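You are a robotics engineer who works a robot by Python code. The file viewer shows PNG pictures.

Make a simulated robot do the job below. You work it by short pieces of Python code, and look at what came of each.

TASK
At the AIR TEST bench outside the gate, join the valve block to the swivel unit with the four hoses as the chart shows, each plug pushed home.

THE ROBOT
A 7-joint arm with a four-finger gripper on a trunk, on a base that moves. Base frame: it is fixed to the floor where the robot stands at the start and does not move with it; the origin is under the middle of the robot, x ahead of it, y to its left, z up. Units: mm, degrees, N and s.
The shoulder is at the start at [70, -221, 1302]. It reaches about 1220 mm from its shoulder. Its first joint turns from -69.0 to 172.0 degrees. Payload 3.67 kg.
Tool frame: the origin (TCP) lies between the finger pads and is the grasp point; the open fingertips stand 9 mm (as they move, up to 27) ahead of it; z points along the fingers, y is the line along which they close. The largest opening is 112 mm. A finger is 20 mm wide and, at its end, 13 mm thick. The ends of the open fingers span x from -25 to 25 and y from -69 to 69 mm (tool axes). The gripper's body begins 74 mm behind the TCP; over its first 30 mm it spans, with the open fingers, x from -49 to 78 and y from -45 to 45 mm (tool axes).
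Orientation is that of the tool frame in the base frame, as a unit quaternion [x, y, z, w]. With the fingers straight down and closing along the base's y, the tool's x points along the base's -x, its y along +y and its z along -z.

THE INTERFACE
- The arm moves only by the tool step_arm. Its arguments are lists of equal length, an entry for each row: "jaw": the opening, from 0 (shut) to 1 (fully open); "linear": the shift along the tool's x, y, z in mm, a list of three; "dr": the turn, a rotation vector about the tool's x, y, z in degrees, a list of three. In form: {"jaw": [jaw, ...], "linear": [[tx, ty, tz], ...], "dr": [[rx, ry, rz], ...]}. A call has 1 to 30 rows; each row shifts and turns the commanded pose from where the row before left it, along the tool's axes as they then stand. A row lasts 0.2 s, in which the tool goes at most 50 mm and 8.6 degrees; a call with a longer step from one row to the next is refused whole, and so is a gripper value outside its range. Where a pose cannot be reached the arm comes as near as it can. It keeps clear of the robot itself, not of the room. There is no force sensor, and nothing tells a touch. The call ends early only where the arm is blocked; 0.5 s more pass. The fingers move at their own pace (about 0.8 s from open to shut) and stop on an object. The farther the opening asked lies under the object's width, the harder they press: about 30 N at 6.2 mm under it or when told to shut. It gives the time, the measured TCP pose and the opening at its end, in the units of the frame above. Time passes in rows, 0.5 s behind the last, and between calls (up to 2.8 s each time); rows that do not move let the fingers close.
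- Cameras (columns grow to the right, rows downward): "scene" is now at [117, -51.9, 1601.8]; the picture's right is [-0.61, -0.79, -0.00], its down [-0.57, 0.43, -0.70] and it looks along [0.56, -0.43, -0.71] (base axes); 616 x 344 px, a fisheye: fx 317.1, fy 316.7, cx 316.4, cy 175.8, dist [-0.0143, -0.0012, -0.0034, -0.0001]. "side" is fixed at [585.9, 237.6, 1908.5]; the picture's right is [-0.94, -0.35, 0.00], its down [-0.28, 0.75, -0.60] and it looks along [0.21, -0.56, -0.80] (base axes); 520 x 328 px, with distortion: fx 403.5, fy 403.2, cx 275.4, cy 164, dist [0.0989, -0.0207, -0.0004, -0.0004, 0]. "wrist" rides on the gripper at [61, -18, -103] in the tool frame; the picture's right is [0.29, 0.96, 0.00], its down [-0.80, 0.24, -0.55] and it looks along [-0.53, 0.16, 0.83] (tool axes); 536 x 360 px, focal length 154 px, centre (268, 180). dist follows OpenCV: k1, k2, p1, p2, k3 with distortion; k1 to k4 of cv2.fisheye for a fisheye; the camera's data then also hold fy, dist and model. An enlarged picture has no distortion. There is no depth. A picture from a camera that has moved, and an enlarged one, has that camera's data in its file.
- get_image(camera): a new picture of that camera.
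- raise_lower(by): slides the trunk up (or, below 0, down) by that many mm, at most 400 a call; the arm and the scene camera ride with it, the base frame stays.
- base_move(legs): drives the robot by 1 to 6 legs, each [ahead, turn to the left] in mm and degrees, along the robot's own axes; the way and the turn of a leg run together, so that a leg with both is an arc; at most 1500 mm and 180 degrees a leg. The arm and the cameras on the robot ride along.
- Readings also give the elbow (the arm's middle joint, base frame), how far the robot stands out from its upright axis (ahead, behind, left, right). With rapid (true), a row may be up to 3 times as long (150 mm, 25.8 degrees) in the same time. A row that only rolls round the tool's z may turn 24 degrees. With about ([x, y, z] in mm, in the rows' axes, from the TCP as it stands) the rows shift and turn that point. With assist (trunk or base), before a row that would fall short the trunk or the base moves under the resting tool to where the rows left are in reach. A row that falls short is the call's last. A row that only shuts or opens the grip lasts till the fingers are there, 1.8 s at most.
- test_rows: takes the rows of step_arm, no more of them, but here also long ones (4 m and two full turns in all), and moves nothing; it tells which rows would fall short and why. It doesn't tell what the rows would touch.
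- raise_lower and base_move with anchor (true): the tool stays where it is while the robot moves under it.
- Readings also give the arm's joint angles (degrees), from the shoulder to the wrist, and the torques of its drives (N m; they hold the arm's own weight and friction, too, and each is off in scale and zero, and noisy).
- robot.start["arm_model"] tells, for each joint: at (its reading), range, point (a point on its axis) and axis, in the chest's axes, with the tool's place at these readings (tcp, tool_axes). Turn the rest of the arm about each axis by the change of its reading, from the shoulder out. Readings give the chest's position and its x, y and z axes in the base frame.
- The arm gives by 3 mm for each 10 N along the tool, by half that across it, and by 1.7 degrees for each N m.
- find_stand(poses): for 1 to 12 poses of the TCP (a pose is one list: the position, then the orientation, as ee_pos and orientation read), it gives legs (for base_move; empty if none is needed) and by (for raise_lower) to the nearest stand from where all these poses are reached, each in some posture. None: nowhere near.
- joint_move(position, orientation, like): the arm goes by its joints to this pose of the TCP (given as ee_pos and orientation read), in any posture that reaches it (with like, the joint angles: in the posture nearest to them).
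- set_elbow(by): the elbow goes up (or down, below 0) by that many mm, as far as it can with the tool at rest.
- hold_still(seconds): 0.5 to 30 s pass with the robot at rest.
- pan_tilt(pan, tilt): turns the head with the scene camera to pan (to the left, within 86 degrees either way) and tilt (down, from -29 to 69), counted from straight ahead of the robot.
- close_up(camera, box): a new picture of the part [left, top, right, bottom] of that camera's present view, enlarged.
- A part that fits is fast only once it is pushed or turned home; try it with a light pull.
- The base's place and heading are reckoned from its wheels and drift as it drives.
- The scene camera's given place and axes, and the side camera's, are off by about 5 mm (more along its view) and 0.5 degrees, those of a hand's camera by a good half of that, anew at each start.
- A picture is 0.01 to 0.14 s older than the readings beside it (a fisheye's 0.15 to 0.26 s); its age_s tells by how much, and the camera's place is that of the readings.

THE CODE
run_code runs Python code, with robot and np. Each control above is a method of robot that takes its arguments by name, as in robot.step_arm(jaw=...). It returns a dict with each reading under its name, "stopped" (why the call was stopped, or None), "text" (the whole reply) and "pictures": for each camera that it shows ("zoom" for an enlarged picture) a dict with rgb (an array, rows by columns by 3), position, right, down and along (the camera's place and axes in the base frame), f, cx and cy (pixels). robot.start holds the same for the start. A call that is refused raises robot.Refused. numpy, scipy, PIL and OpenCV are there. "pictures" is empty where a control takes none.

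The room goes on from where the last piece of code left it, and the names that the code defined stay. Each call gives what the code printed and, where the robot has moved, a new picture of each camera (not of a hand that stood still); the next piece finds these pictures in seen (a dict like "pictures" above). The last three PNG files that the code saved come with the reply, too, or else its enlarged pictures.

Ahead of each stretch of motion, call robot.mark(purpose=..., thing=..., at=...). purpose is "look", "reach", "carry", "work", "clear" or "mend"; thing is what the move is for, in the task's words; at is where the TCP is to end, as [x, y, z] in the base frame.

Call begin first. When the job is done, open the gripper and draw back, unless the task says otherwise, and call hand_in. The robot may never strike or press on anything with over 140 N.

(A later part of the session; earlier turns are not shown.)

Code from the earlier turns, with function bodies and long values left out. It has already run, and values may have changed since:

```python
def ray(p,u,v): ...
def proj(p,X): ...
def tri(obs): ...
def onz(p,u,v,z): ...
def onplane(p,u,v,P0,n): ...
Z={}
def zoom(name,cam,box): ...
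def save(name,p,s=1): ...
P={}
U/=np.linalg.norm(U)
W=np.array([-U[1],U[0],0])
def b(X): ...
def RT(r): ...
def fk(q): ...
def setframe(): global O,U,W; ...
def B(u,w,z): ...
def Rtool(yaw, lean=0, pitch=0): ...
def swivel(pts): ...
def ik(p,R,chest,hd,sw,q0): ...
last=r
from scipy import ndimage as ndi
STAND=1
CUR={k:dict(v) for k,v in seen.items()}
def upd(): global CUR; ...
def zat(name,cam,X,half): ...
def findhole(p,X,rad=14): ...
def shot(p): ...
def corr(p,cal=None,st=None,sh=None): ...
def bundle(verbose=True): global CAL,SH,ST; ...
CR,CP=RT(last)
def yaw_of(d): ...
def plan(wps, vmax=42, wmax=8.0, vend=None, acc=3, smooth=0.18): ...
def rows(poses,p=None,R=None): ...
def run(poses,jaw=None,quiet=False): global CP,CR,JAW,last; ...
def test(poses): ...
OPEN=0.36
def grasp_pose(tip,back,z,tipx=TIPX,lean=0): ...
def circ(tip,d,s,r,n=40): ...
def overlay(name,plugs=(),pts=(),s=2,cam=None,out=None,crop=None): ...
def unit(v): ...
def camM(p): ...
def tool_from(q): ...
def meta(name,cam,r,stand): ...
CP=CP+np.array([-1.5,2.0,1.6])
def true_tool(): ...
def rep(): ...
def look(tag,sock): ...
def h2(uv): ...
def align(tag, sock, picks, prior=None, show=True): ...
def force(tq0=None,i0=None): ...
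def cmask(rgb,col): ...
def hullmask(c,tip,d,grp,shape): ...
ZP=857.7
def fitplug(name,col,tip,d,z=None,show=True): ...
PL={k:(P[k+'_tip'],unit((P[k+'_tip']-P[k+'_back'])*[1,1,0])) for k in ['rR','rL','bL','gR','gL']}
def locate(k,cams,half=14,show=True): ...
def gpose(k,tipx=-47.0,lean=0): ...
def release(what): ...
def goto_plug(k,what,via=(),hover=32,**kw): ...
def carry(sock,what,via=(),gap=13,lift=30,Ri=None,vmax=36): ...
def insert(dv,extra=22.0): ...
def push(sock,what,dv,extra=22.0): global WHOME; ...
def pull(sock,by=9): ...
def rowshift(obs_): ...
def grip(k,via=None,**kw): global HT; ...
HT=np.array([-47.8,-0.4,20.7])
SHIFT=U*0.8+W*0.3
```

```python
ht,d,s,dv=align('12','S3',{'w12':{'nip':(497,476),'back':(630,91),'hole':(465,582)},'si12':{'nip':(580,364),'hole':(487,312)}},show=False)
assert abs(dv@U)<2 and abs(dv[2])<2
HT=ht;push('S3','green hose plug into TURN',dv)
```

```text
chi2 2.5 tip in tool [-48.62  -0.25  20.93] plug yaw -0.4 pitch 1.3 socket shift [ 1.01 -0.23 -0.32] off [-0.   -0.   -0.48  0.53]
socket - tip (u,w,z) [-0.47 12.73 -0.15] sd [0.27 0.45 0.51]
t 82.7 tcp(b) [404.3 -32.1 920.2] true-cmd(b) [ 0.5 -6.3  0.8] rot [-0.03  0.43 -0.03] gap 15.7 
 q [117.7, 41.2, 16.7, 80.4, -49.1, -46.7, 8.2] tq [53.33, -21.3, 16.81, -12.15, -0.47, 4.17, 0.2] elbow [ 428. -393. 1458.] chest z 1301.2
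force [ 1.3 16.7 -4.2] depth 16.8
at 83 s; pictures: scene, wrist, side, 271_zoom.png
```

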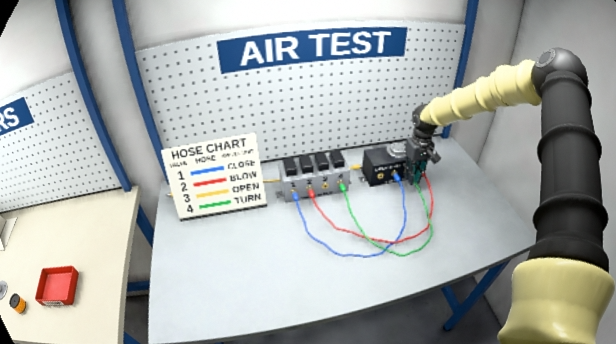

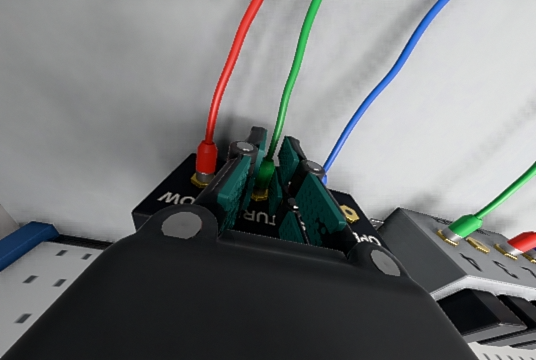

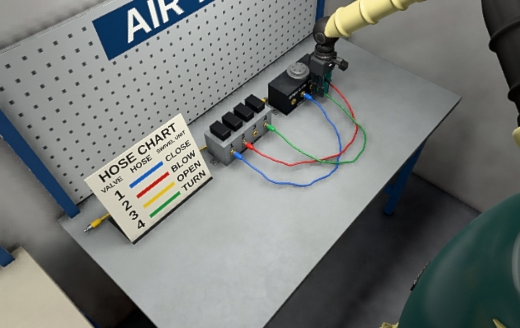

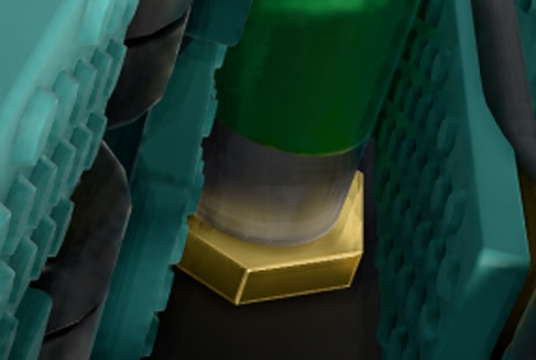

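```python
pull('S3',9.5)
PL['yR']=(B(290,108,ZP),U.copy());locate('yR',['scene'],half=22)
zat('si_yR','side',[B(250,108,860)],22);overlay('si_yR',[PL['yR']],s=1.5)
c=corr(Z['s1_y']);print('swivel back-left foot',b(onz(c,346,322,850)),'top',b(onz(c,367,170,948.5)))
for uv in [(0,195),(300,150),(450,128)]: print('peg foot',b(onz(c,*uv,850)))
# pegboard plane from its holes' rows, and its top edge
print('peg top', [b(onplane(corr(CUR['scene']),u,v,B(0,232,0),W)).round() for u,v in [(150,52),(300,27),(460,22)]])
zat('sc_top','scene',[B(200,230,1350)],150);
```

```text
t 83.3 tcp(b) [404.2 -33.1 919.5] true-cmd(b) [0.4 2.2 0.2] rot [ 0.15 -0.36  0.19] gap 15.7 
 q [118.5, 41.3, 15.9, 81.5, -49.7, -45.4, 9.0] tq [46.73, -15.93, 11.18, -5.01, 0.46, -1.23, -0.01] elbow [ 428. -396. 1460.] chest z 1301.0
force [-0.  -6.1  2.5] came back 1.0
yRscene y tip [289.2 111.3 857.7] yaw -89.2 score 0.97
swivel back-left foot [269.917  94.51  850.   ] top [269.685  91.514 948.5  ]
peg foot [126.389 239.041 850.   ]
peg foot [295.876 236.051 850.   ]
peg foot [383.416 234.068 850.   ]
peg top [array([-380.,  232., 1353.]), array([  82.,  232., 1355.]), array([ 675.,  232., 1374.])]
at 83 s; pictures: scene, wrist, side, ov_yRscene.png, ov_si_yR.png
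```

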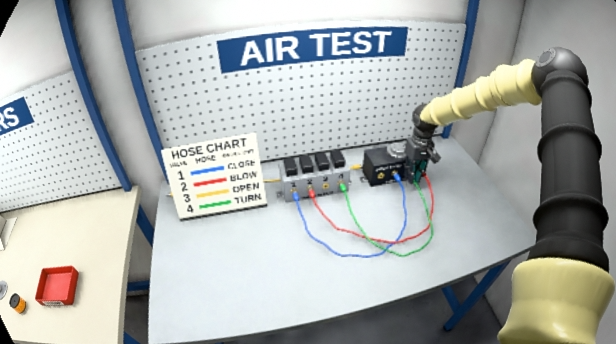

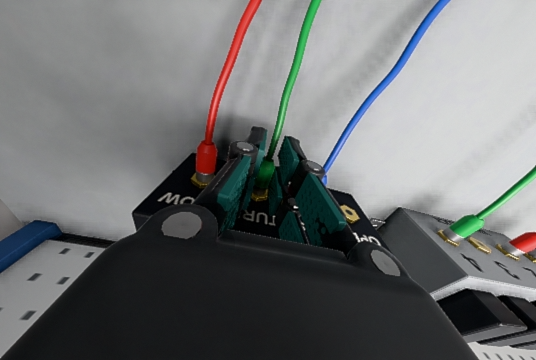

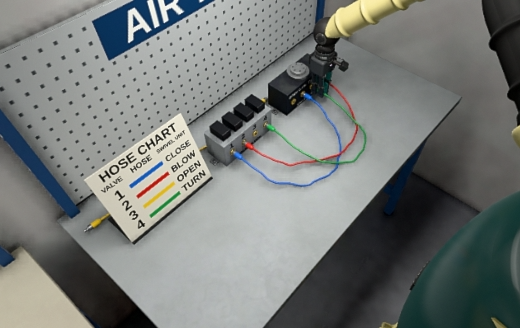

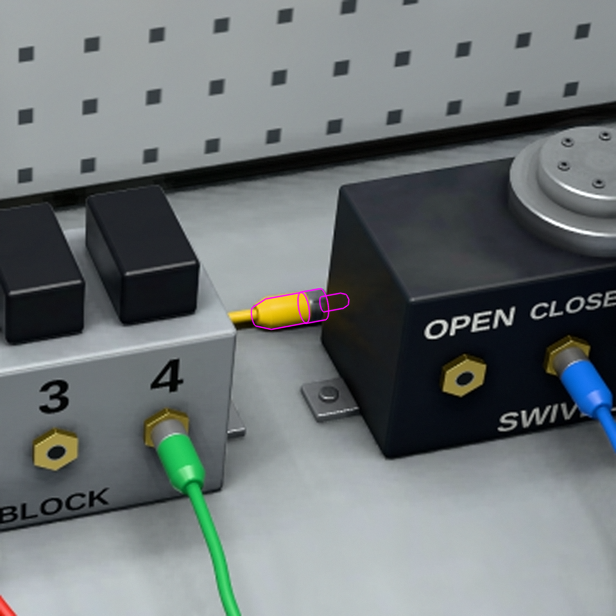

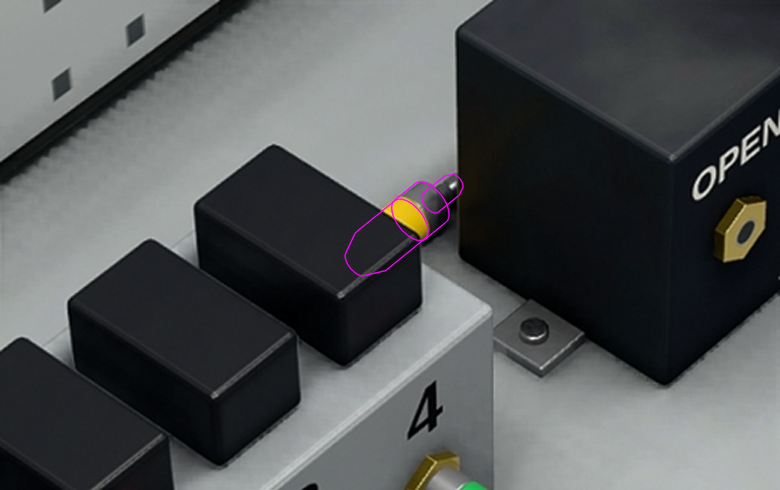

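```python
release('green hose plug in TURN')
Ry=Rtool(-94,5);print('z axis',Ry[:,2]@U,Ry[:,2]@W)
def ypose():
    t,d=PL['yR'];mid=t-d*35;return mid-Ry@np.array([-16,-0.5,22.0])
pg=ypose();print(b(pg));ph=pg-Ry[:,2]*48-U*6+W*3
ps=plan([(CP+[0,0,45]-W*4,CR),(B(365,-45,1040),Rtool(-22)),(B(262,90,1055),Rtool(-80,3)),(ph-Ry[:,2]*75,Ry),(ph,Ry)]);test(ps)
robot.mark(purpose='reach',thing='yellow hose, right plug',at=pg.tolist());run(ps)
locate('yR',['wrist'],half=26);R,p=true_tool();print('tip in tool',(R.T@(PL['yR'][0]-p)).round(1))
zat('sc_y2','scene',[B(238,110,860),B(238,110,1050)],22);zat('si_y2','side',[B(238,110,860),B(238,110,1050)],22);save('sc_y2',Z['sc_y2']);save('si_y2',Z['si_y2'],1.5)
robot.mark(purpose='look',thing='room above the bench for lifting the yellow hose',at=CP.tolist())
last=robot.pan_tilt(pan=-14,tilt=17)
```

```text
z axis -0.006079677280626762 -0.08694343573875722
[238.375 114.34  879.573]
18 every row is in reach
t 88.2 tcp(b) [232.  119.4 927.9] true-cmd(b) [-0.6 -2.1  0.5] rot [ 0.06  0.02 -0.15] gap 40.9 
 q [105.8, 14.4, 10.0, 53.6, -16.6, -58.5, 92.9] tq [62.61, -3.91, 4.31, -10.68, 0.16, 0.03, 0.03] elbow [ 219. -266. 1407.] chest z 1301.9
yRwrist y tip [289.5 110.  857.7] yaw -94.2 score 0.99
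tip in tool [-58.    0.8  70.3]
at 90 s; pictures: scene, wrist, side, ov_yRwrist.png, sc_y2.png, si_y2.png
```

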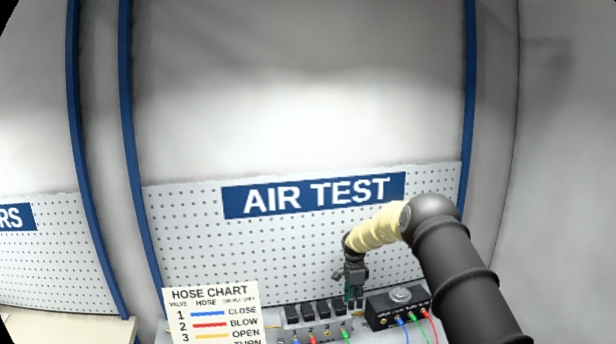

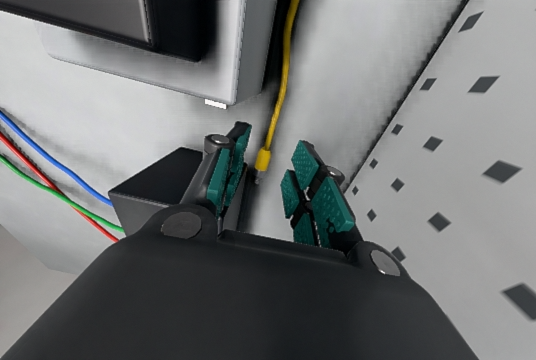

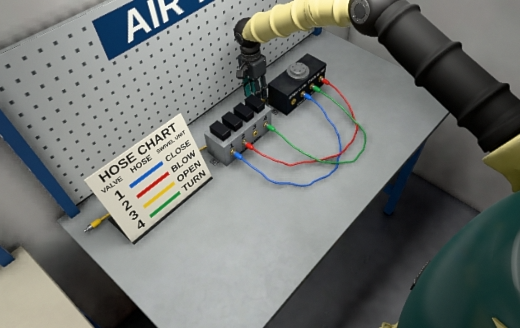

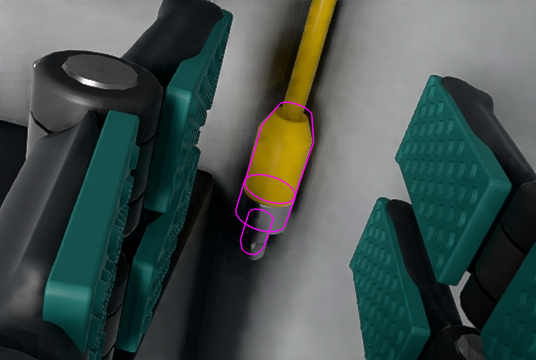

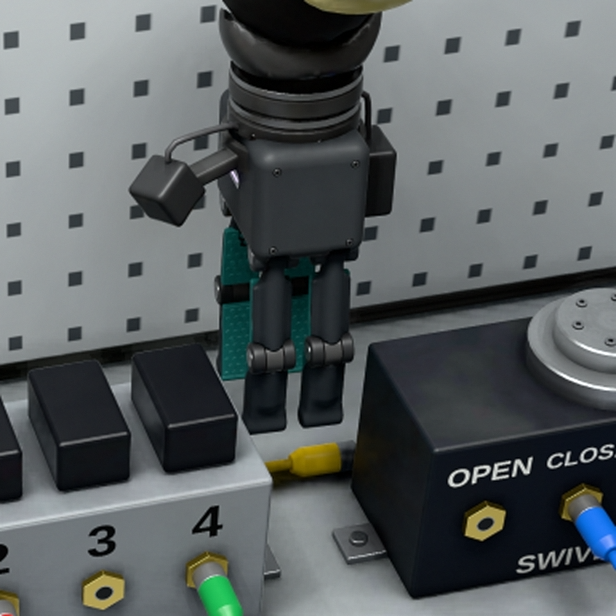

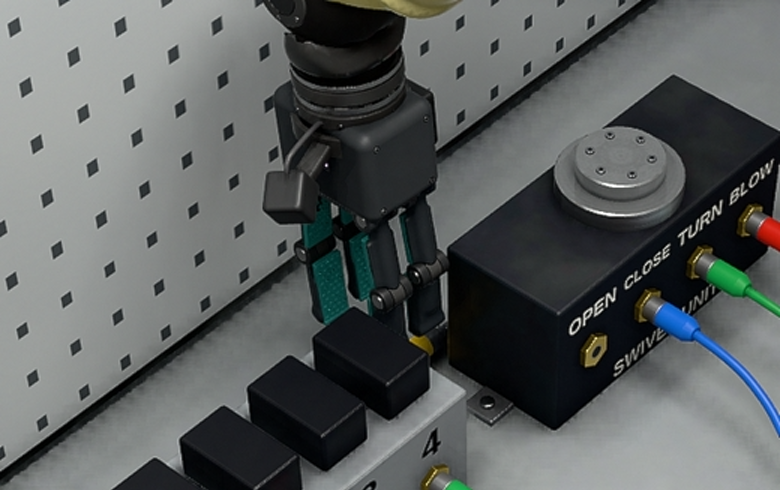

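```python
upd();c=corr(CUR['wrist'])
print('solenoid top corner',b(onz(c,151,43,981.5)),'foot',b(onz(c,199,58,948.5)),'valve top corner',b(onz(c,230,104,948.5)),'swivel top corners',b(onz(c,178,148,948.5)),b(onz(c,108,193,948.5)))
zat('w_sw','wrist',[B(270,93,850),B(270,93,948),B(270,5,948)],20)
PL['yR']=(B(290.2,110.3,ZP),-Rtool(-92)[:,0]);pg=ypose()+U*0.5
for nm,X in {'cam low':[69.2,-37.2,-94],'cam back':[82.5,-41,-115],'front finger near':[-25,-33,25],'knuckle':[-27,-46,-20],'body':[-30,-45,-74],'far tip':[25,31,26.7]}.items(): print(nm,b(pg+Ry@X).round(1))
overlay('w_sw',[],[B(269.7,93,850),B(269.7,92,948.5),B(269.7,4.5,948.5)],s=1.5);
```

```text
solenoid top corner [171.679  79.383 981.5  ] foot [171.725  76.249 948.5  ] valve top corner [186.598  91.376 948.5  ] swivel top corners [217.478  63.127 948.5  ] [269.172   6.06  948.5  ]
cam low [168.9  91.1 976.5]
cam back [155.5  90.1 997.7]
front finger near [262.4  78.3 857.5]
knuckle [263.8  69.2 903.5]
body [267.2  74.7 957.2]
far tip [217.  145.3 850.3]
at 90 s; pictures: ov_w_sw.png
```

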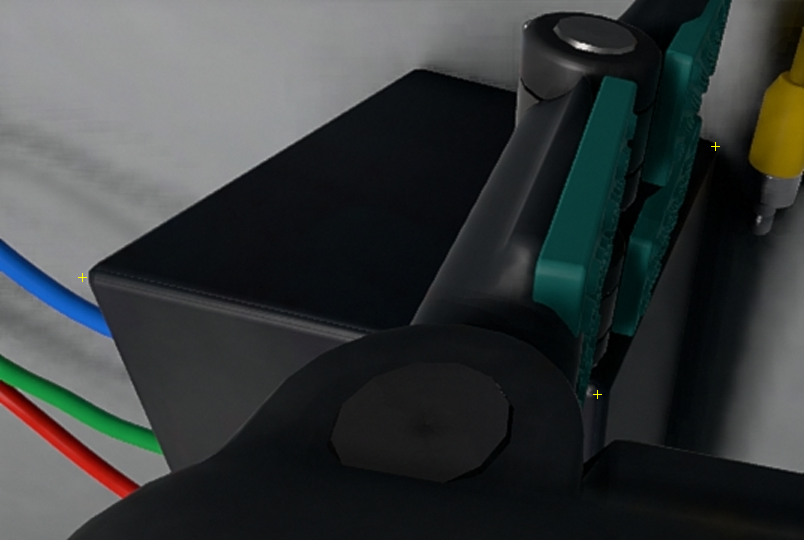

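```python
R,p=true_tool();tgt=pg+(CP-p)*0.5
robot.mark(purpose='reach',thing='yellow hose, right plug',at=pg.tolist())
ps=plan([(tgt,Ry)],vmax=16,acc=2)
run(ps+[ps[-1]]*2,jaw=[0.29]*(len(ps)+1)+[0])
R,p=true_tool();HT=R.T@(PL['yR'][0]-p);print(HT);HT[1]=-0.5
zat('wg','wrist',[p+R@HT,p+R@(HT+[50,0,0])],14);overlay('wg',[(p+R@HT,-R[:,0])],s=2);
```

```text
t 91.6 tcp(b) [240.4 115.  879.5] true-cmd(b) [ 0.1 -1.2  0.6] rot [ 0.07  0.06 -0.17] gap 16.1 
 q [102.0, 14.6, 9.8, 51.7, -16.0, -56.4, 91.9] tq [62.74, -2.82, 4.37, -11.02, 0.26, -0.08, 0.08] elbow [ 219. -261. 1375.] chest z 1301.9
[-49.981   0.566  21.807]
at 92 s; pictures: scene, wrist, side, ov_wg.png
```

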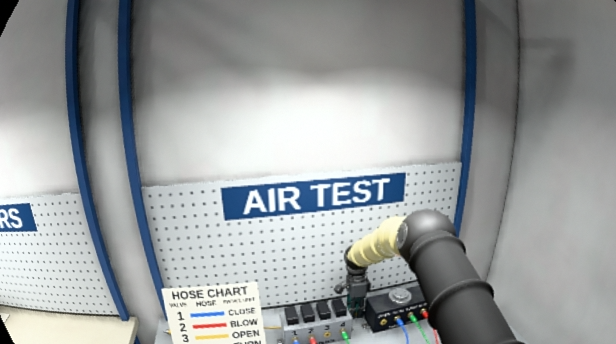

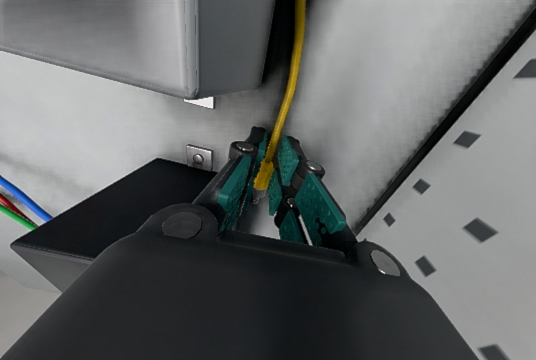

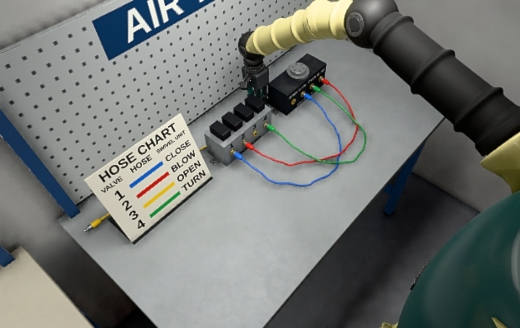

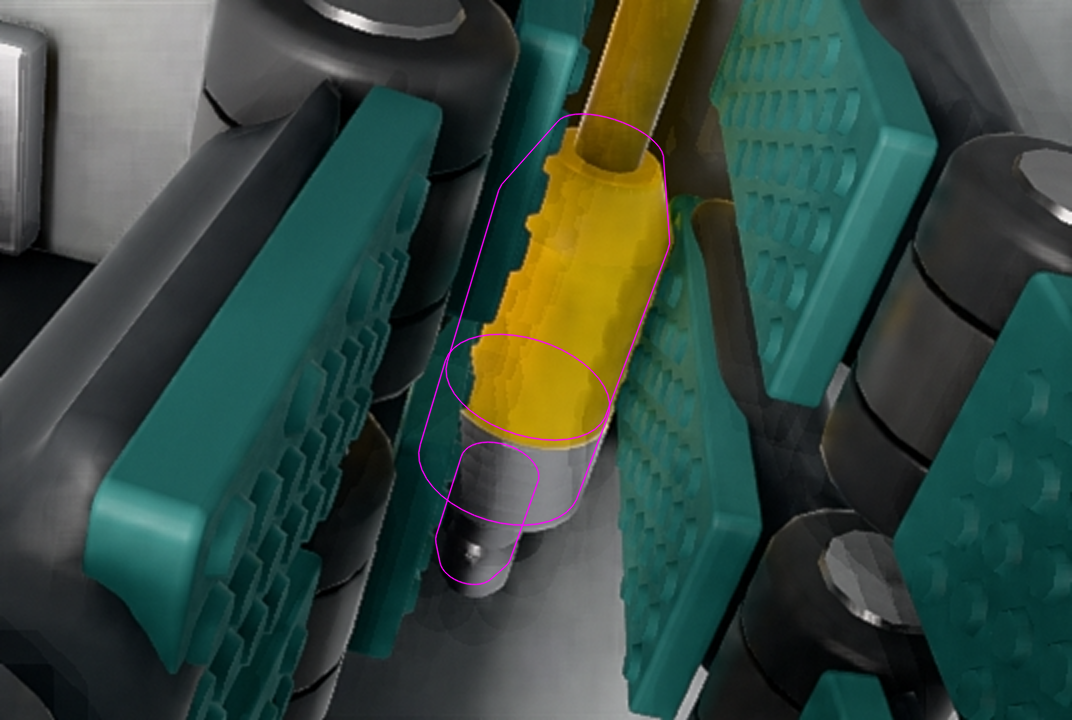

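```python
HT=np.array([-51.3,-0.4,21.8])
top=B(350,138,1440)
ps=plan([(B(238,126,990),Ry),(B(280,138,1190),Rtool(-92,-8)),(top,Rtool(-90,-30))],vmax=36);test(ps)
robot.mark(purpose='carry',thing='yellow hose out from behind the valve block',at=top.tolist());run(ps)
```

```text
19 every row is in reach
t 95.7 tcp(b) [ 349.9  136.7 1440.2] true-cmd(b) [-0.1 -1.3  0.2] rot [-0.1   0.04  0.04] gap 16.1 
 q [143.9, 23.8, 7.8, 62.6, -21.2, -52.1, 84.6] tq [48.95, -21.48, 8.53, -13.01, 0.27, 0.99, 0.0] elbow [ 301. -450. 1666.] chest z 1301.0
at 97 s; pictures: scene, wrist, side
```

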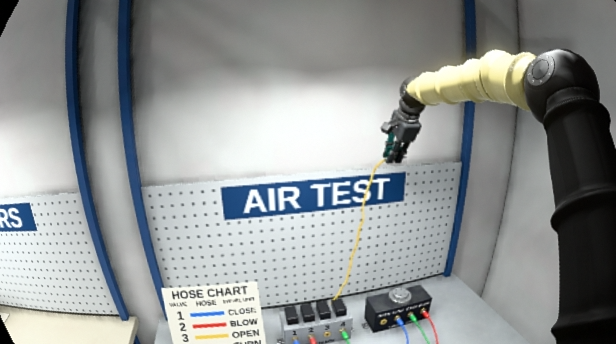

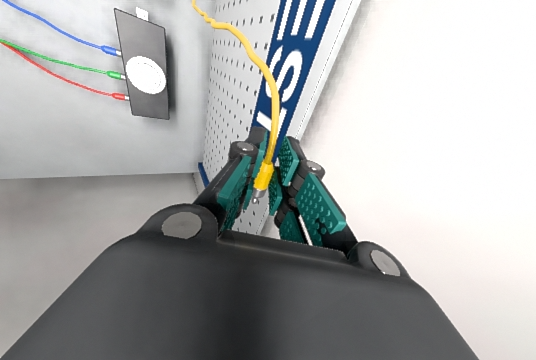

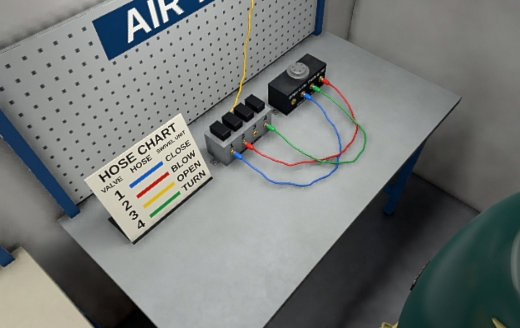

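```python
upd()
def trace(cam,box):
    r=robot.close_up(camera=cam,box=box);n='tr'+cam;Z[n]=r['pictures']['zoom'];meta(n,cam,last,STAND);return n
a=trace('scene',[300,140,420,330]);s_=trace('side',[200,0,290,135])
from scipy.spatial import cKDTree
def yellow_line(n):
    m=cmask(Z[n]['rgb'],'y')>0.5;l,k=ndi.label(ndi.binary_dilation(m,iterations=3));ar=ndi.sum(m,l,range(1,k+1));m&=l==np.argmax(ar)+1
    return np.array([(np.mean(np.where(m[y])[0]),y) for y in range(m.shape[0]) if m[y].any()])
A=yellow_line(a);S_=yellow_line(s_);ca,cs=corr(Z[a]),corr(Z[s_]);tree=cKDTree(S_);pts=[]
for uv in A[::22].tolist()+[A[-1].tolist()]:
    cand=np.array([onplane(ca,*uv,B(0,w_,0),W) for w_ in np.arange(60,230,1.)]);dd,_=tree.query(proj(cs,cand));i=np.argmin(dd);pts.append(cand[i] if dd[i]<3 else onplane(ca,*uv,B(0,150,0),W));print(b(pts[-1]).round(),round(dd[i],1))
R,p=true_tool();pts=np.array([p+R@(HT+[50,0,0])]+pts[1:]);print('length seen',np.linalg.norm(np.diff(pts,axis=0),axis=1).sum())
```

```text
[ 330.  150. 1418.] 180.3
[ 300.  150. 1397.] 146.2
[ 287.  150. 1374.] 120.3
[ 281.  150. 1350.] 97.9
[ 271.  150. 1327.] 74.0
[ 265.  150. 1302.] 51.7
[ 260.  150. 1278.] 30.0
[ 259.  150. 1252.] 10.5
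[ 255.  138. 1232.] 0.4
[ 251.  145. 1203.] 0.5
[ 246.  147. 1176.] 0.1
[ 244.  145. 1151.] 0.3
[ 240.  150. 1121.] 0.3
[ 232.  155. 1092.] 0.2
[ 229.  157. 1062.] 0.3
[ 223.  154. 1036.] 0.5
[ 217.  151. 1010.] 0.2
[210. 151. 982.] 0.1
[194. 149. 957.] 0.5
[180. 150. 928.] 0.5
[169. 148. 915.] 0.2
length seen 568.0444914406669
at 97 s; pictures: 312_zoom.png, 313_zoom.png
```

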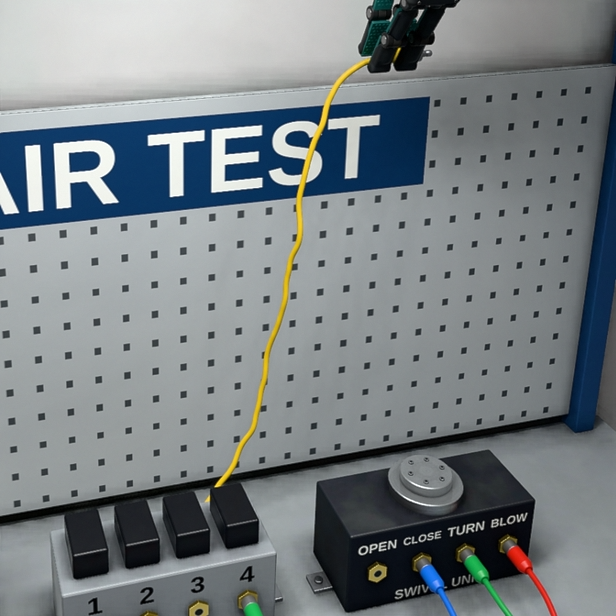

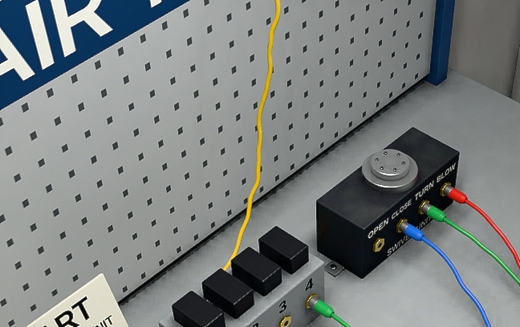

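```python
top=B(322,135,1645)
ps=plan([(B(345,138,1545),Rtool(-90,-45)),(top,Rtool(-90,-58))],vmax=26);test(ps)
robot.mark(purpose='carry',thing='yellow hose out from behind the valve block',at=top.tolist());run(ps)
zat('si13','side',[B(230,140,860),B(230,140,1100)],30);zat('sc13','scene',[B(230,140,860),B(230,140,1100)],30);
```

```text
11 every row is in reach
t 99.4 tcp(b) [ 321.9  133.8 1645. ] true-cmd(b) [-0.1 -1.2  0. ] rot [-0.03 -0.08 -0.06] gap 16.1 
 q [155.9, 23.3, 8.9, 66.8, -22.9, -32.6, 87.6] tq [41.57, -22.89, 10.62, -13.45, 0.32, 2.06, 0.0] elbow [ 297. -532. 1724.] chest z 1300.8
at 101 s; pictures: scene, wrist, side, 319_zoom.png, 320_zoom.png
```

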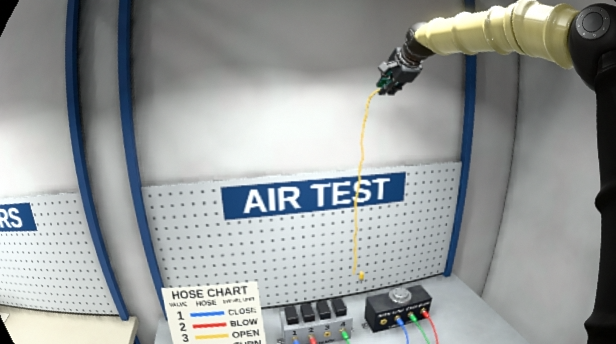

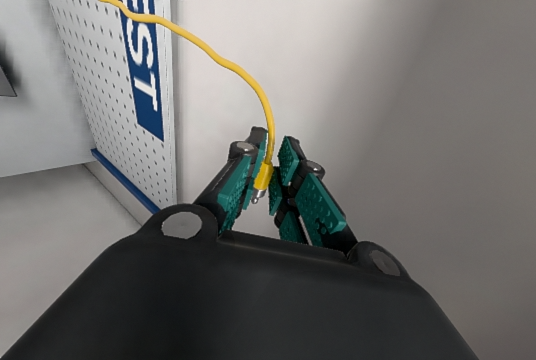

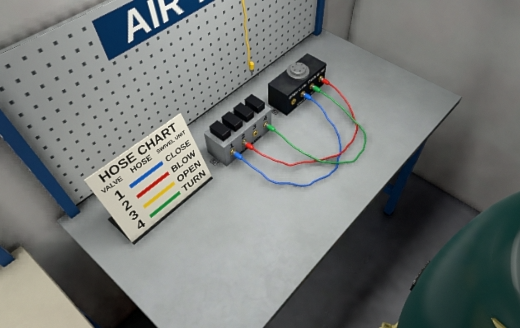

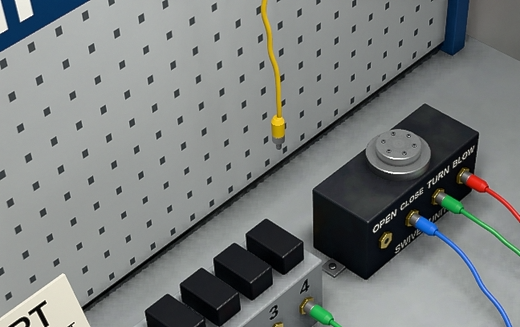

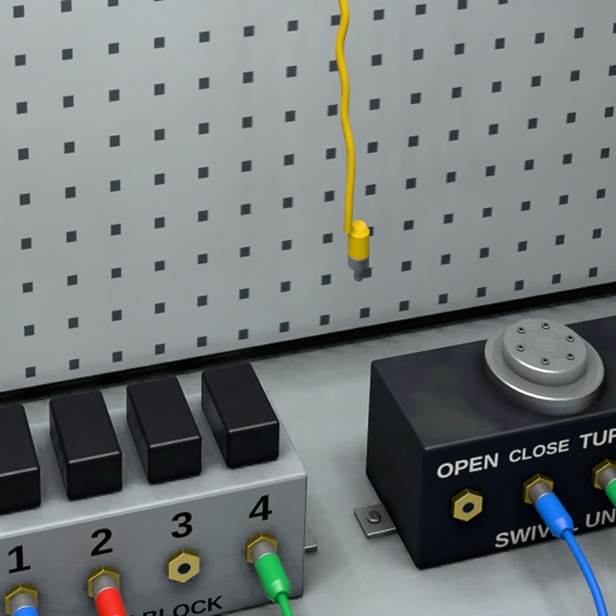

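```python
X,e=tri([(corr(Z['sc13']),359,279),(corr(Z['si13']),279,149)]);print('free tip',b(X).round(),e)
upd();X2,e=tri([(corr(CUR['scene']),361.5,281),(corr(CUR['side']),252,73)]);print(b(X2).round(),e)
Ri=Rtool(0);pre=P['S1']+SHIFT-W*13-Ri@HT
wps=[(B(230,-70,1640),Rtool(-80,-50)),(B(-60,-175,1590),Rtool(-62,-34)),(B(-150,-185,1490),Rtool(-55,-26)),(B(-60,-180,1300),Rtool(-50,-14)),(B(130,-160,1090),Rtool(-34,-3)),(B(270,-125,965),Rtool(-8)),(pre-W*28+[0,0,6],Ri),(pre,Ri)]
ps=plan(wps,vmax=36);print(len(ps))
lin,dr=rows(ps[1::2]+[ps[-1]]);print(robot.test_rows(jaw=[0]*len(lin),linear=lin,dr=dr)['text'])
q=np.array(last['joint angles']);ch=np.array(last['chest position']);print('swivel',swivel(fk(q)[2]))
for p_,R_ in ps[::4]:
    q,e,el=ik(p_,R_,ch,-20.5,25,q);print(b(p_).round(),q.round(),round(e,1),b(el).round())
print('head',b(CUR['scene']['position']))
```

```text
free tip [290. 167. 957.] [1.3, 1.3]
[279. 176. 951.] [7.7, 7.7]
44
every row is in reach
swivel 29.584333674660982
[ 321.  128. 1645.] [157.  21.   5.  68. -15. -32.  83.] 0.0 [ 278. -538. 1735.]
[ 293.   11. 1644.] [170.  27.   8.  84. -27. -35.  89.] 3.8 [ 327. -645. 1754.]
[ 196.  -83. 1638.] [170.  43.  34.  96. -57. -54. 111.] 2.9 [ 436. -663. 1684.]
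[  63. -132. 1621.] [170.  36.  39. 101. -49. -56. 111.] 1.8 [ 383. -658. 1723.]
[ -67. -177. 1587.] [170.  26.  41. 103. -35. -54. 107.] 0.8 [ 302. -651. 1767.]
[-150. -185. 1481.] [167.  15.  38. 107. -25. -48.  99.] 0.0 [ 212. -617. 1788.]
[ -93. -182. 1351.] [162.  16.  31. 114. -27. -43.  93.] 0.0 [ 218. -574. 1772.]
[ -12. -177. 1235.] [155.  17.  23. 118. -31. -38.  82.] 0.0 [ 236. -523. 1743.]
[  87. -167. 1133.] [148.  21.  14. 117. -37. -36.  70.] 0.0 [ 271. -472. 1697.]
[ 189. -148. 1036.] [139.  26.   8. 112. -45. -34.  51.] 0.0 [ 319. -427. 1633.]
[ 288. -111.  943.] [128.  32.   7. 101. -48. -34.  25.] 0.0 [ 365. -391. 1549.]
head [-101.504 -686.905 1647.7  ]
at 105 s; pictures: scene, wrist, side
```

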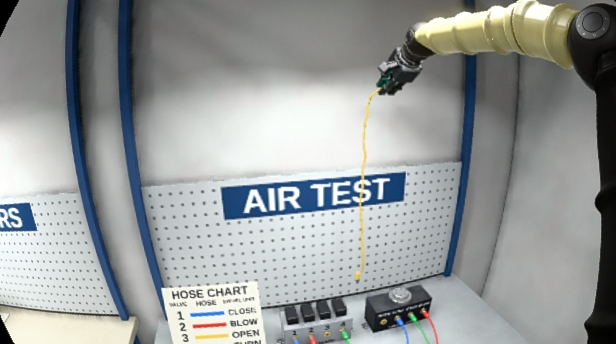

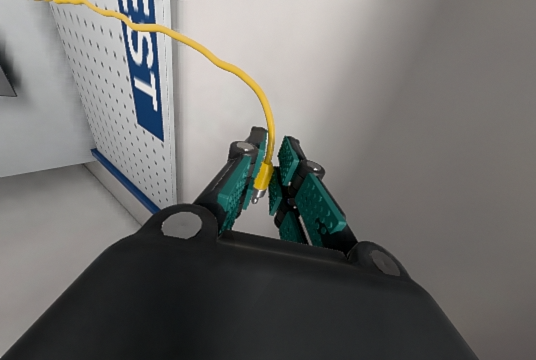

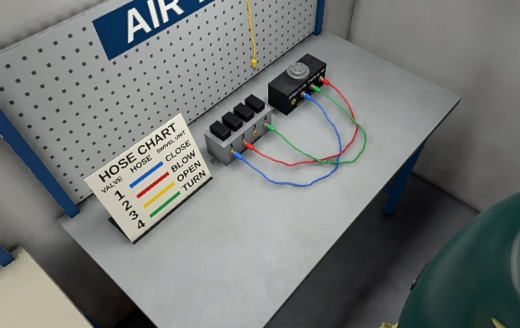

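```python
wps=[(B(278,20,1652),Rtool(-88,-56)),(B(225,-130,1645),Rtool(-82,-50)),(B(10,-205,1615),Rtool(-70,-40)),(B(-130,-215,1555),Rtool(-62,-30)),(B(-135,-212,1470),Rtool(-58,-24))]
ps=plan(wps,vmax=34,acc=5);test(ps)
robot.mark(purpose='carry',thing='yellow hose, its free end onto the bench',at=wps[-1][0].tolist());run(ps)
```

```text
28 every row is in reach
t 114.9 tcp(b) [-134.7 -214.9 1471.5] true-cmd(b) [ 0.3 -2.9  1.5] rot [-0.08  0.19  0.02] gap 16.1 
 q [144.1, 33.6, 70.5, 111.1, -59.7, -69.2, 129.9] tq [35.23, -5.95, 16.85, -9.94, -0.27, 0.88, 0.15] elbow [ 355. -485. 1662.] chest z 1301.8
at 116 s; pictures: scene, wrist, side
```

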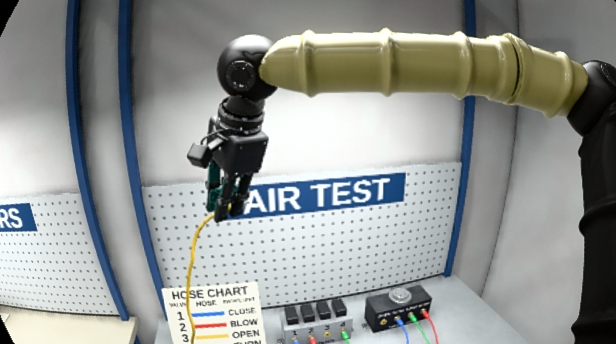

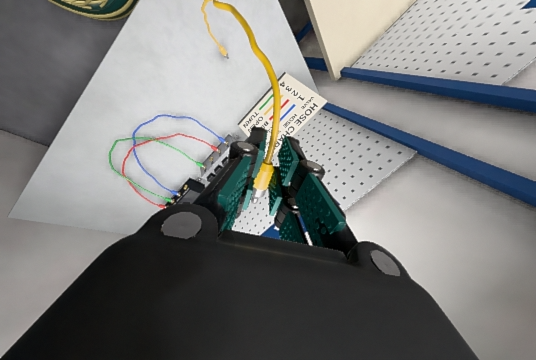

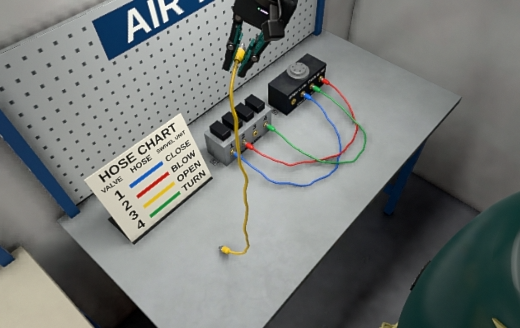

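```python
carry('S1','yellow hose plug to OPEN',via=[(B(-45,-205,1290),Rtool(-52,-14)),(B(135,-170,1090),Rtool(-34,-3)),(B(272,-128,968),Rtool(-8))],lift=0,vmax=40,gap=14)
look('14','S1');TQ0=last['joint torques']
```

```text
22 every row is in reach
t 120.6 tcp(b) [300.9 -64.8 920.4] true-cmd(b) [ 0.8  0.4 -0.3] rot [ 0.12  0.1  -0.07] gap 16.1 
 q [106.8, 53.5, 46.8, 92.5, -80.1, -60.6, 32.6] tq [46.26, -9.66, 20.64, -2.37, 0.11, 0.17, 0.08] elbow [ 496. -438. 1370.] chest z 1300.3
w14 (np.float64(232.1396484375), np.float64(296.103515625), np.float64(51.65505452695825)) [[234.846 290.558]] tip [[242.733 245.077]]
si14 (np.float64(237.34299516908214), np.float64(154.28502415458937), np.float64(29.339087995587825)) [[236.375 153.725]] tip [[278.814 175.386]]
at 121 s; pictures: scene, wrist, side, ov_w14.png, ov_si14.png
```

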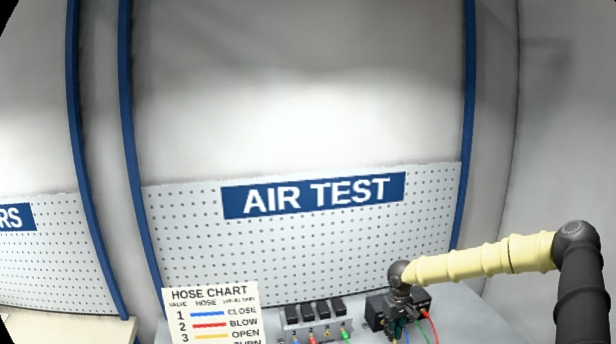

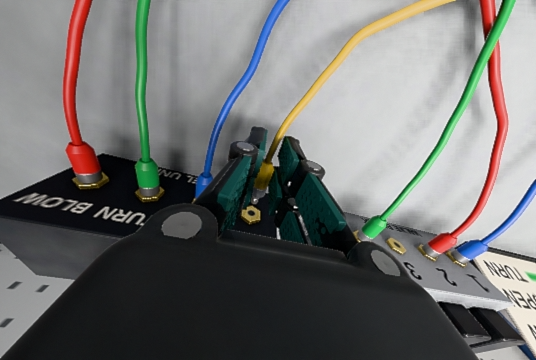

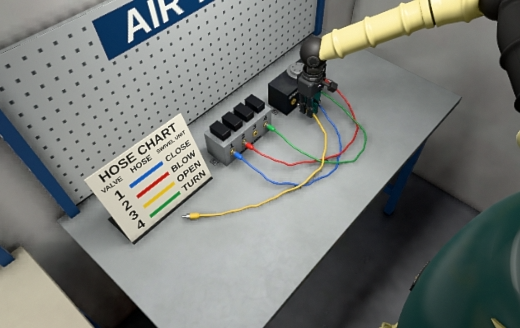

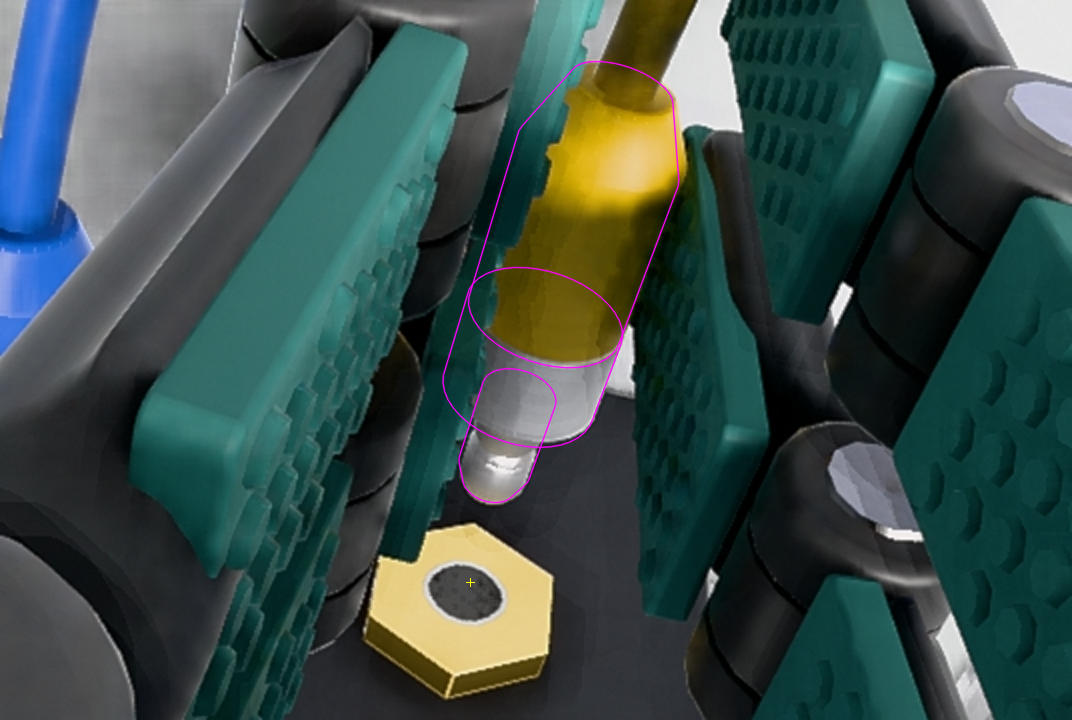

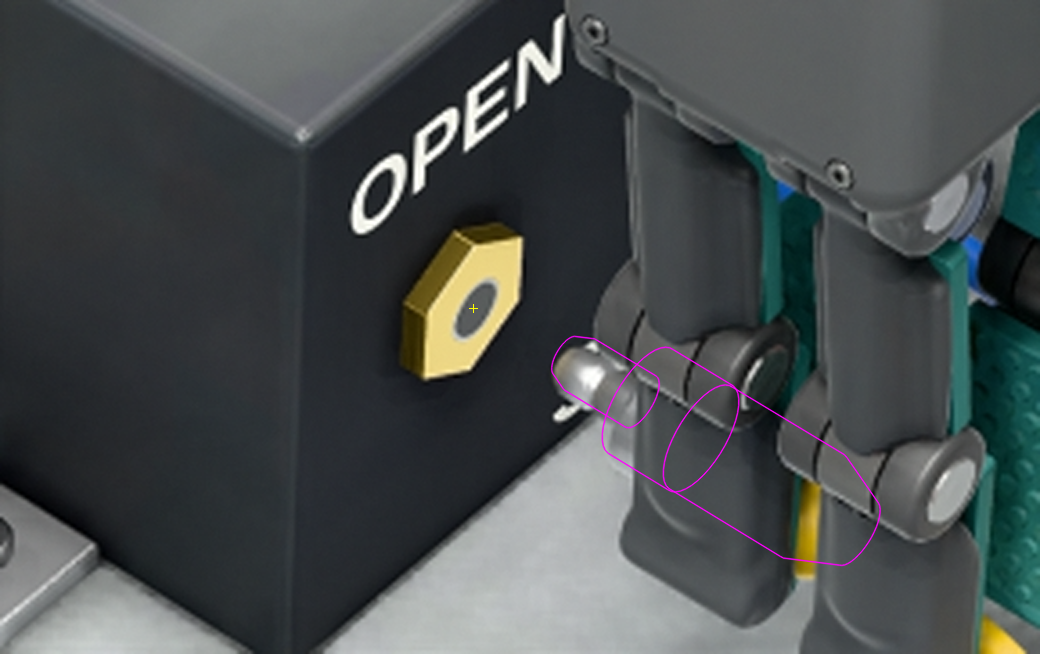

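```python
ht,d,s,dv=align('14','S1',{'w14':{'nip':(497,469),'back':(625,96),'hole':(465,593)},'si14':{'nip':(581,375),'hole':(475,309)}})
```

```text
chi2 3.5 tip in tool [-51.61  -0.03  21.81] plug yaw 0.0 pitch -0.8 socket shift [0.28 0.84 0.95] off [-0.    0.    0.63  1.32]
socket - tip (u,w,z) [-0.91 13.89  1.39] sd [0.27 0.48 0.54]
at 121 s; pictures: ov_w14.png, ov_si14.png
```

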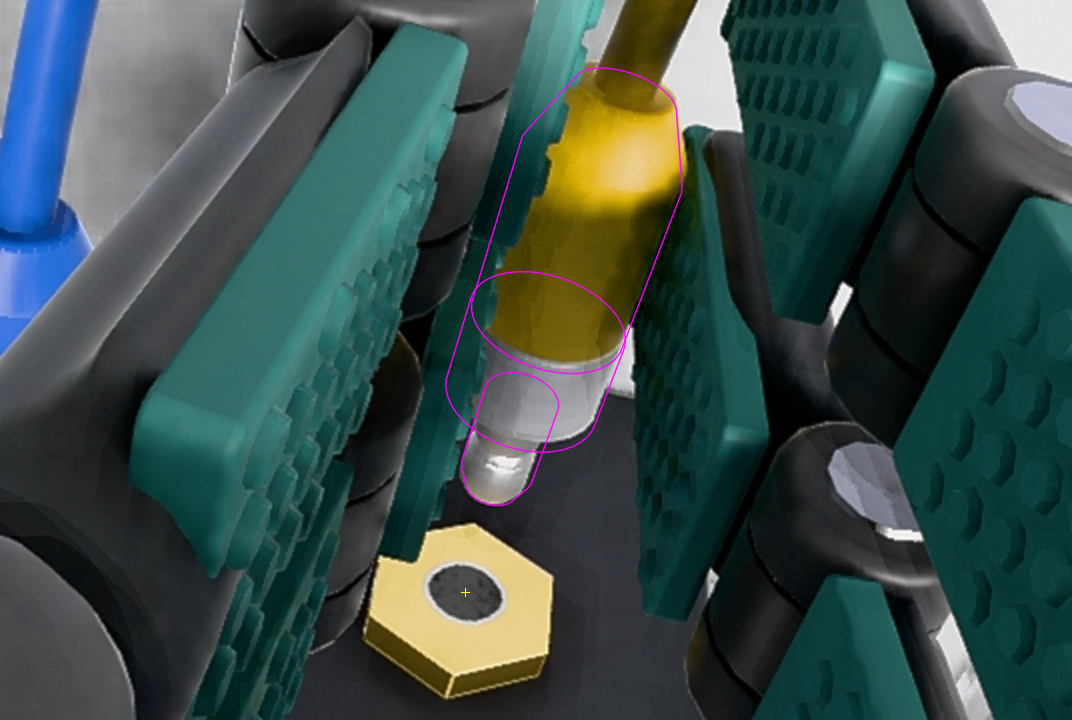

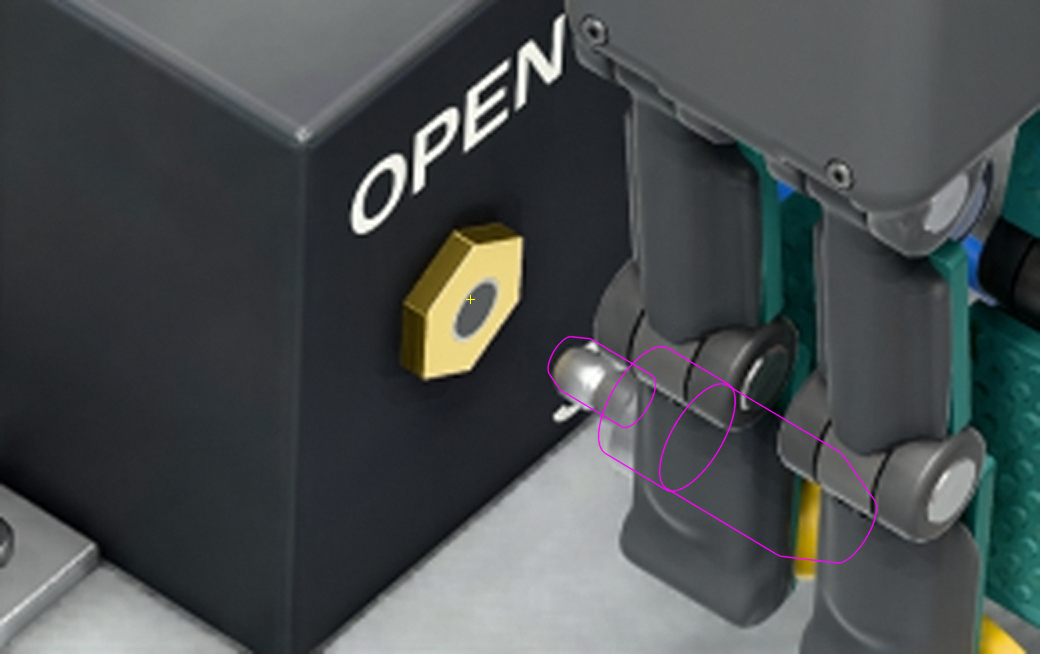

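```python
HT=ht;push('S1','yellow hose plug into OPEN',dv-np.array([0,0,0.4]))
```

```text
t 122.5 tcp(b) [300.3 -36.3 920.5] true-cmd(b) [ 1.1 -7.1 -1.2] rot [ 0.17  0.72 -0.02] gap 16.1 
 q [105.5, 50.3, 47.4, 87.0, -76.7, -61.3, 29.5] tq [53.34, -11.68, 24.73, -7.58, -1.5, 4.35, 0.08] elbow [ 477. -412. 1371.] chest z 1299.9
force [-1.4 18.6 -3.9] depth 14.5
at 123 s; pictures: scene, wrist, side, 345_zoom.png
```

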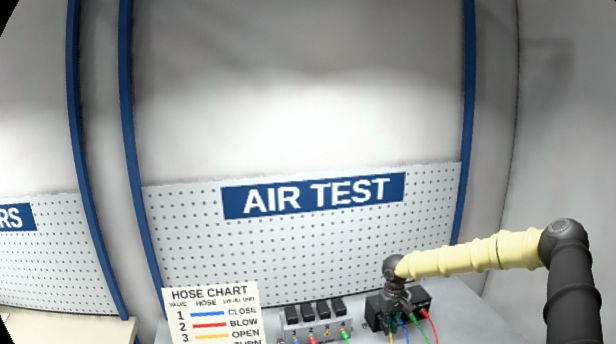

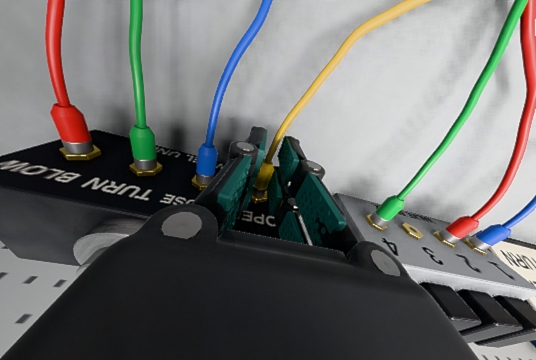

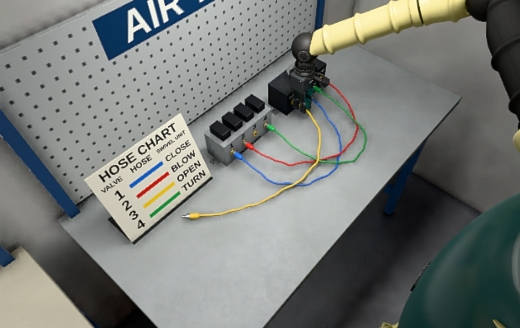

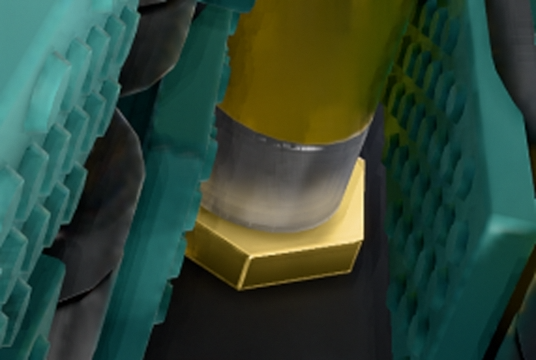

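```python
pull('S1',10);save('wp',Z['wp'])
t=onz(corr(CUR['side']),182,216,ZP);bk=onz(corr(CUR['side']),199,215,ZP);PL['yL']=(t,unit(t-bk));locate('yL',['side'],half=16)
pg,Rg=gpose('yL')
for nm,X in {'box':[-49,-45,-88],'body':[-30,-45,-74],'finger':[-25,-33,26],'wrist':[-40,-40,-220]}.items(): print(nm,b(pg+Rg@X).round(1))
```

```text
t 123.3 tcp(b) [300.7 -36.2 921.8] true-cmd(b) [1.5 3.  0.1] rot [ 0.25 -0.14  0.42] gap 16.1 
 q [105.3, 51.3, 48.2, 88.3, -78.7, -60.9, 31.2] tq [44.73, -11.1, 19.01, 1.55, 2.02, -1.87, -0.16] elbow [ 481. -418. 1370.] chest z 1302.2
force [ -3.3 -11.8   4.4] came back -0.1
yLside y tip [-248.8  -32.3  857.7] yaw 44.8 score 0.98
box [-219.2   -0.1  966.5]
body [-205.8  -13.6  952.5]
finger [-210.8  -25.6  852.5]
wrist [-216.4  -10.  1098.5]
at 123 s; pictures: scene, wrist, side, wp.png, ov_yLside.png
```

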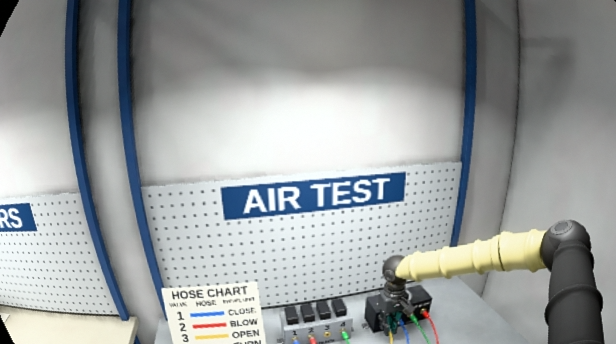

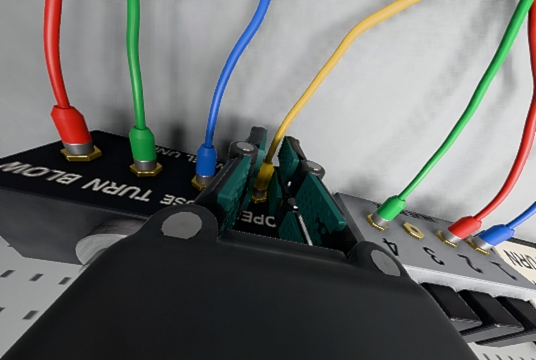

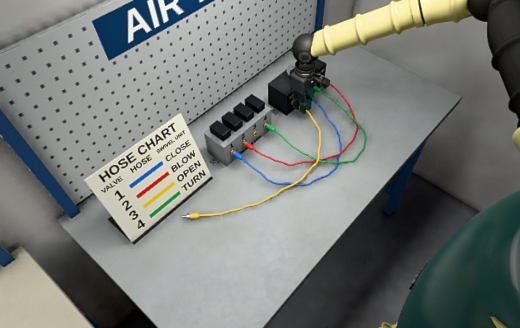

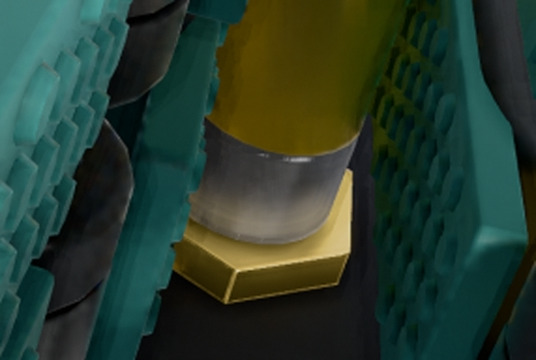

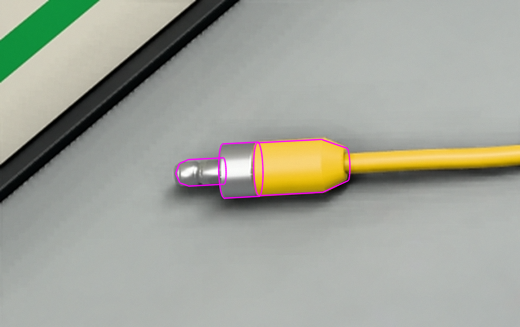

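```python
release('yellow hose plug in OPEN')
goto_plug('yL','yellow hose, free plug',via=[(B(230,-85,992),Rtool(5)),(B(-110,-95,990),Rtool(36))])
```

```text
18 every row is in reach
t 128.4 tcp(b) [-217.3  -69.4  910.2] true-cmd(b) [-0.6 -2.9 -0.3] rot [-0.17 -0.02 -0.26] gap 40.4 
 q [98.1, 11.8, 58.9, 86.4, -78.8, -61.5, 24.6] tq [56.33, 1.52, 20.08, -3.12, 0.08, 0.19, 0.11] elbow [ 169. -249. 1356.] chest z 1301.5
yLwrist y tip [-248.5  -31.   857.7] yaw 45.7 score 0.98
tip in tool [-49.2  -5.3  52.5] yaw diff 0.6
at 128 s; pictures: scene, wrist, side, ov_yLwrist.png
```

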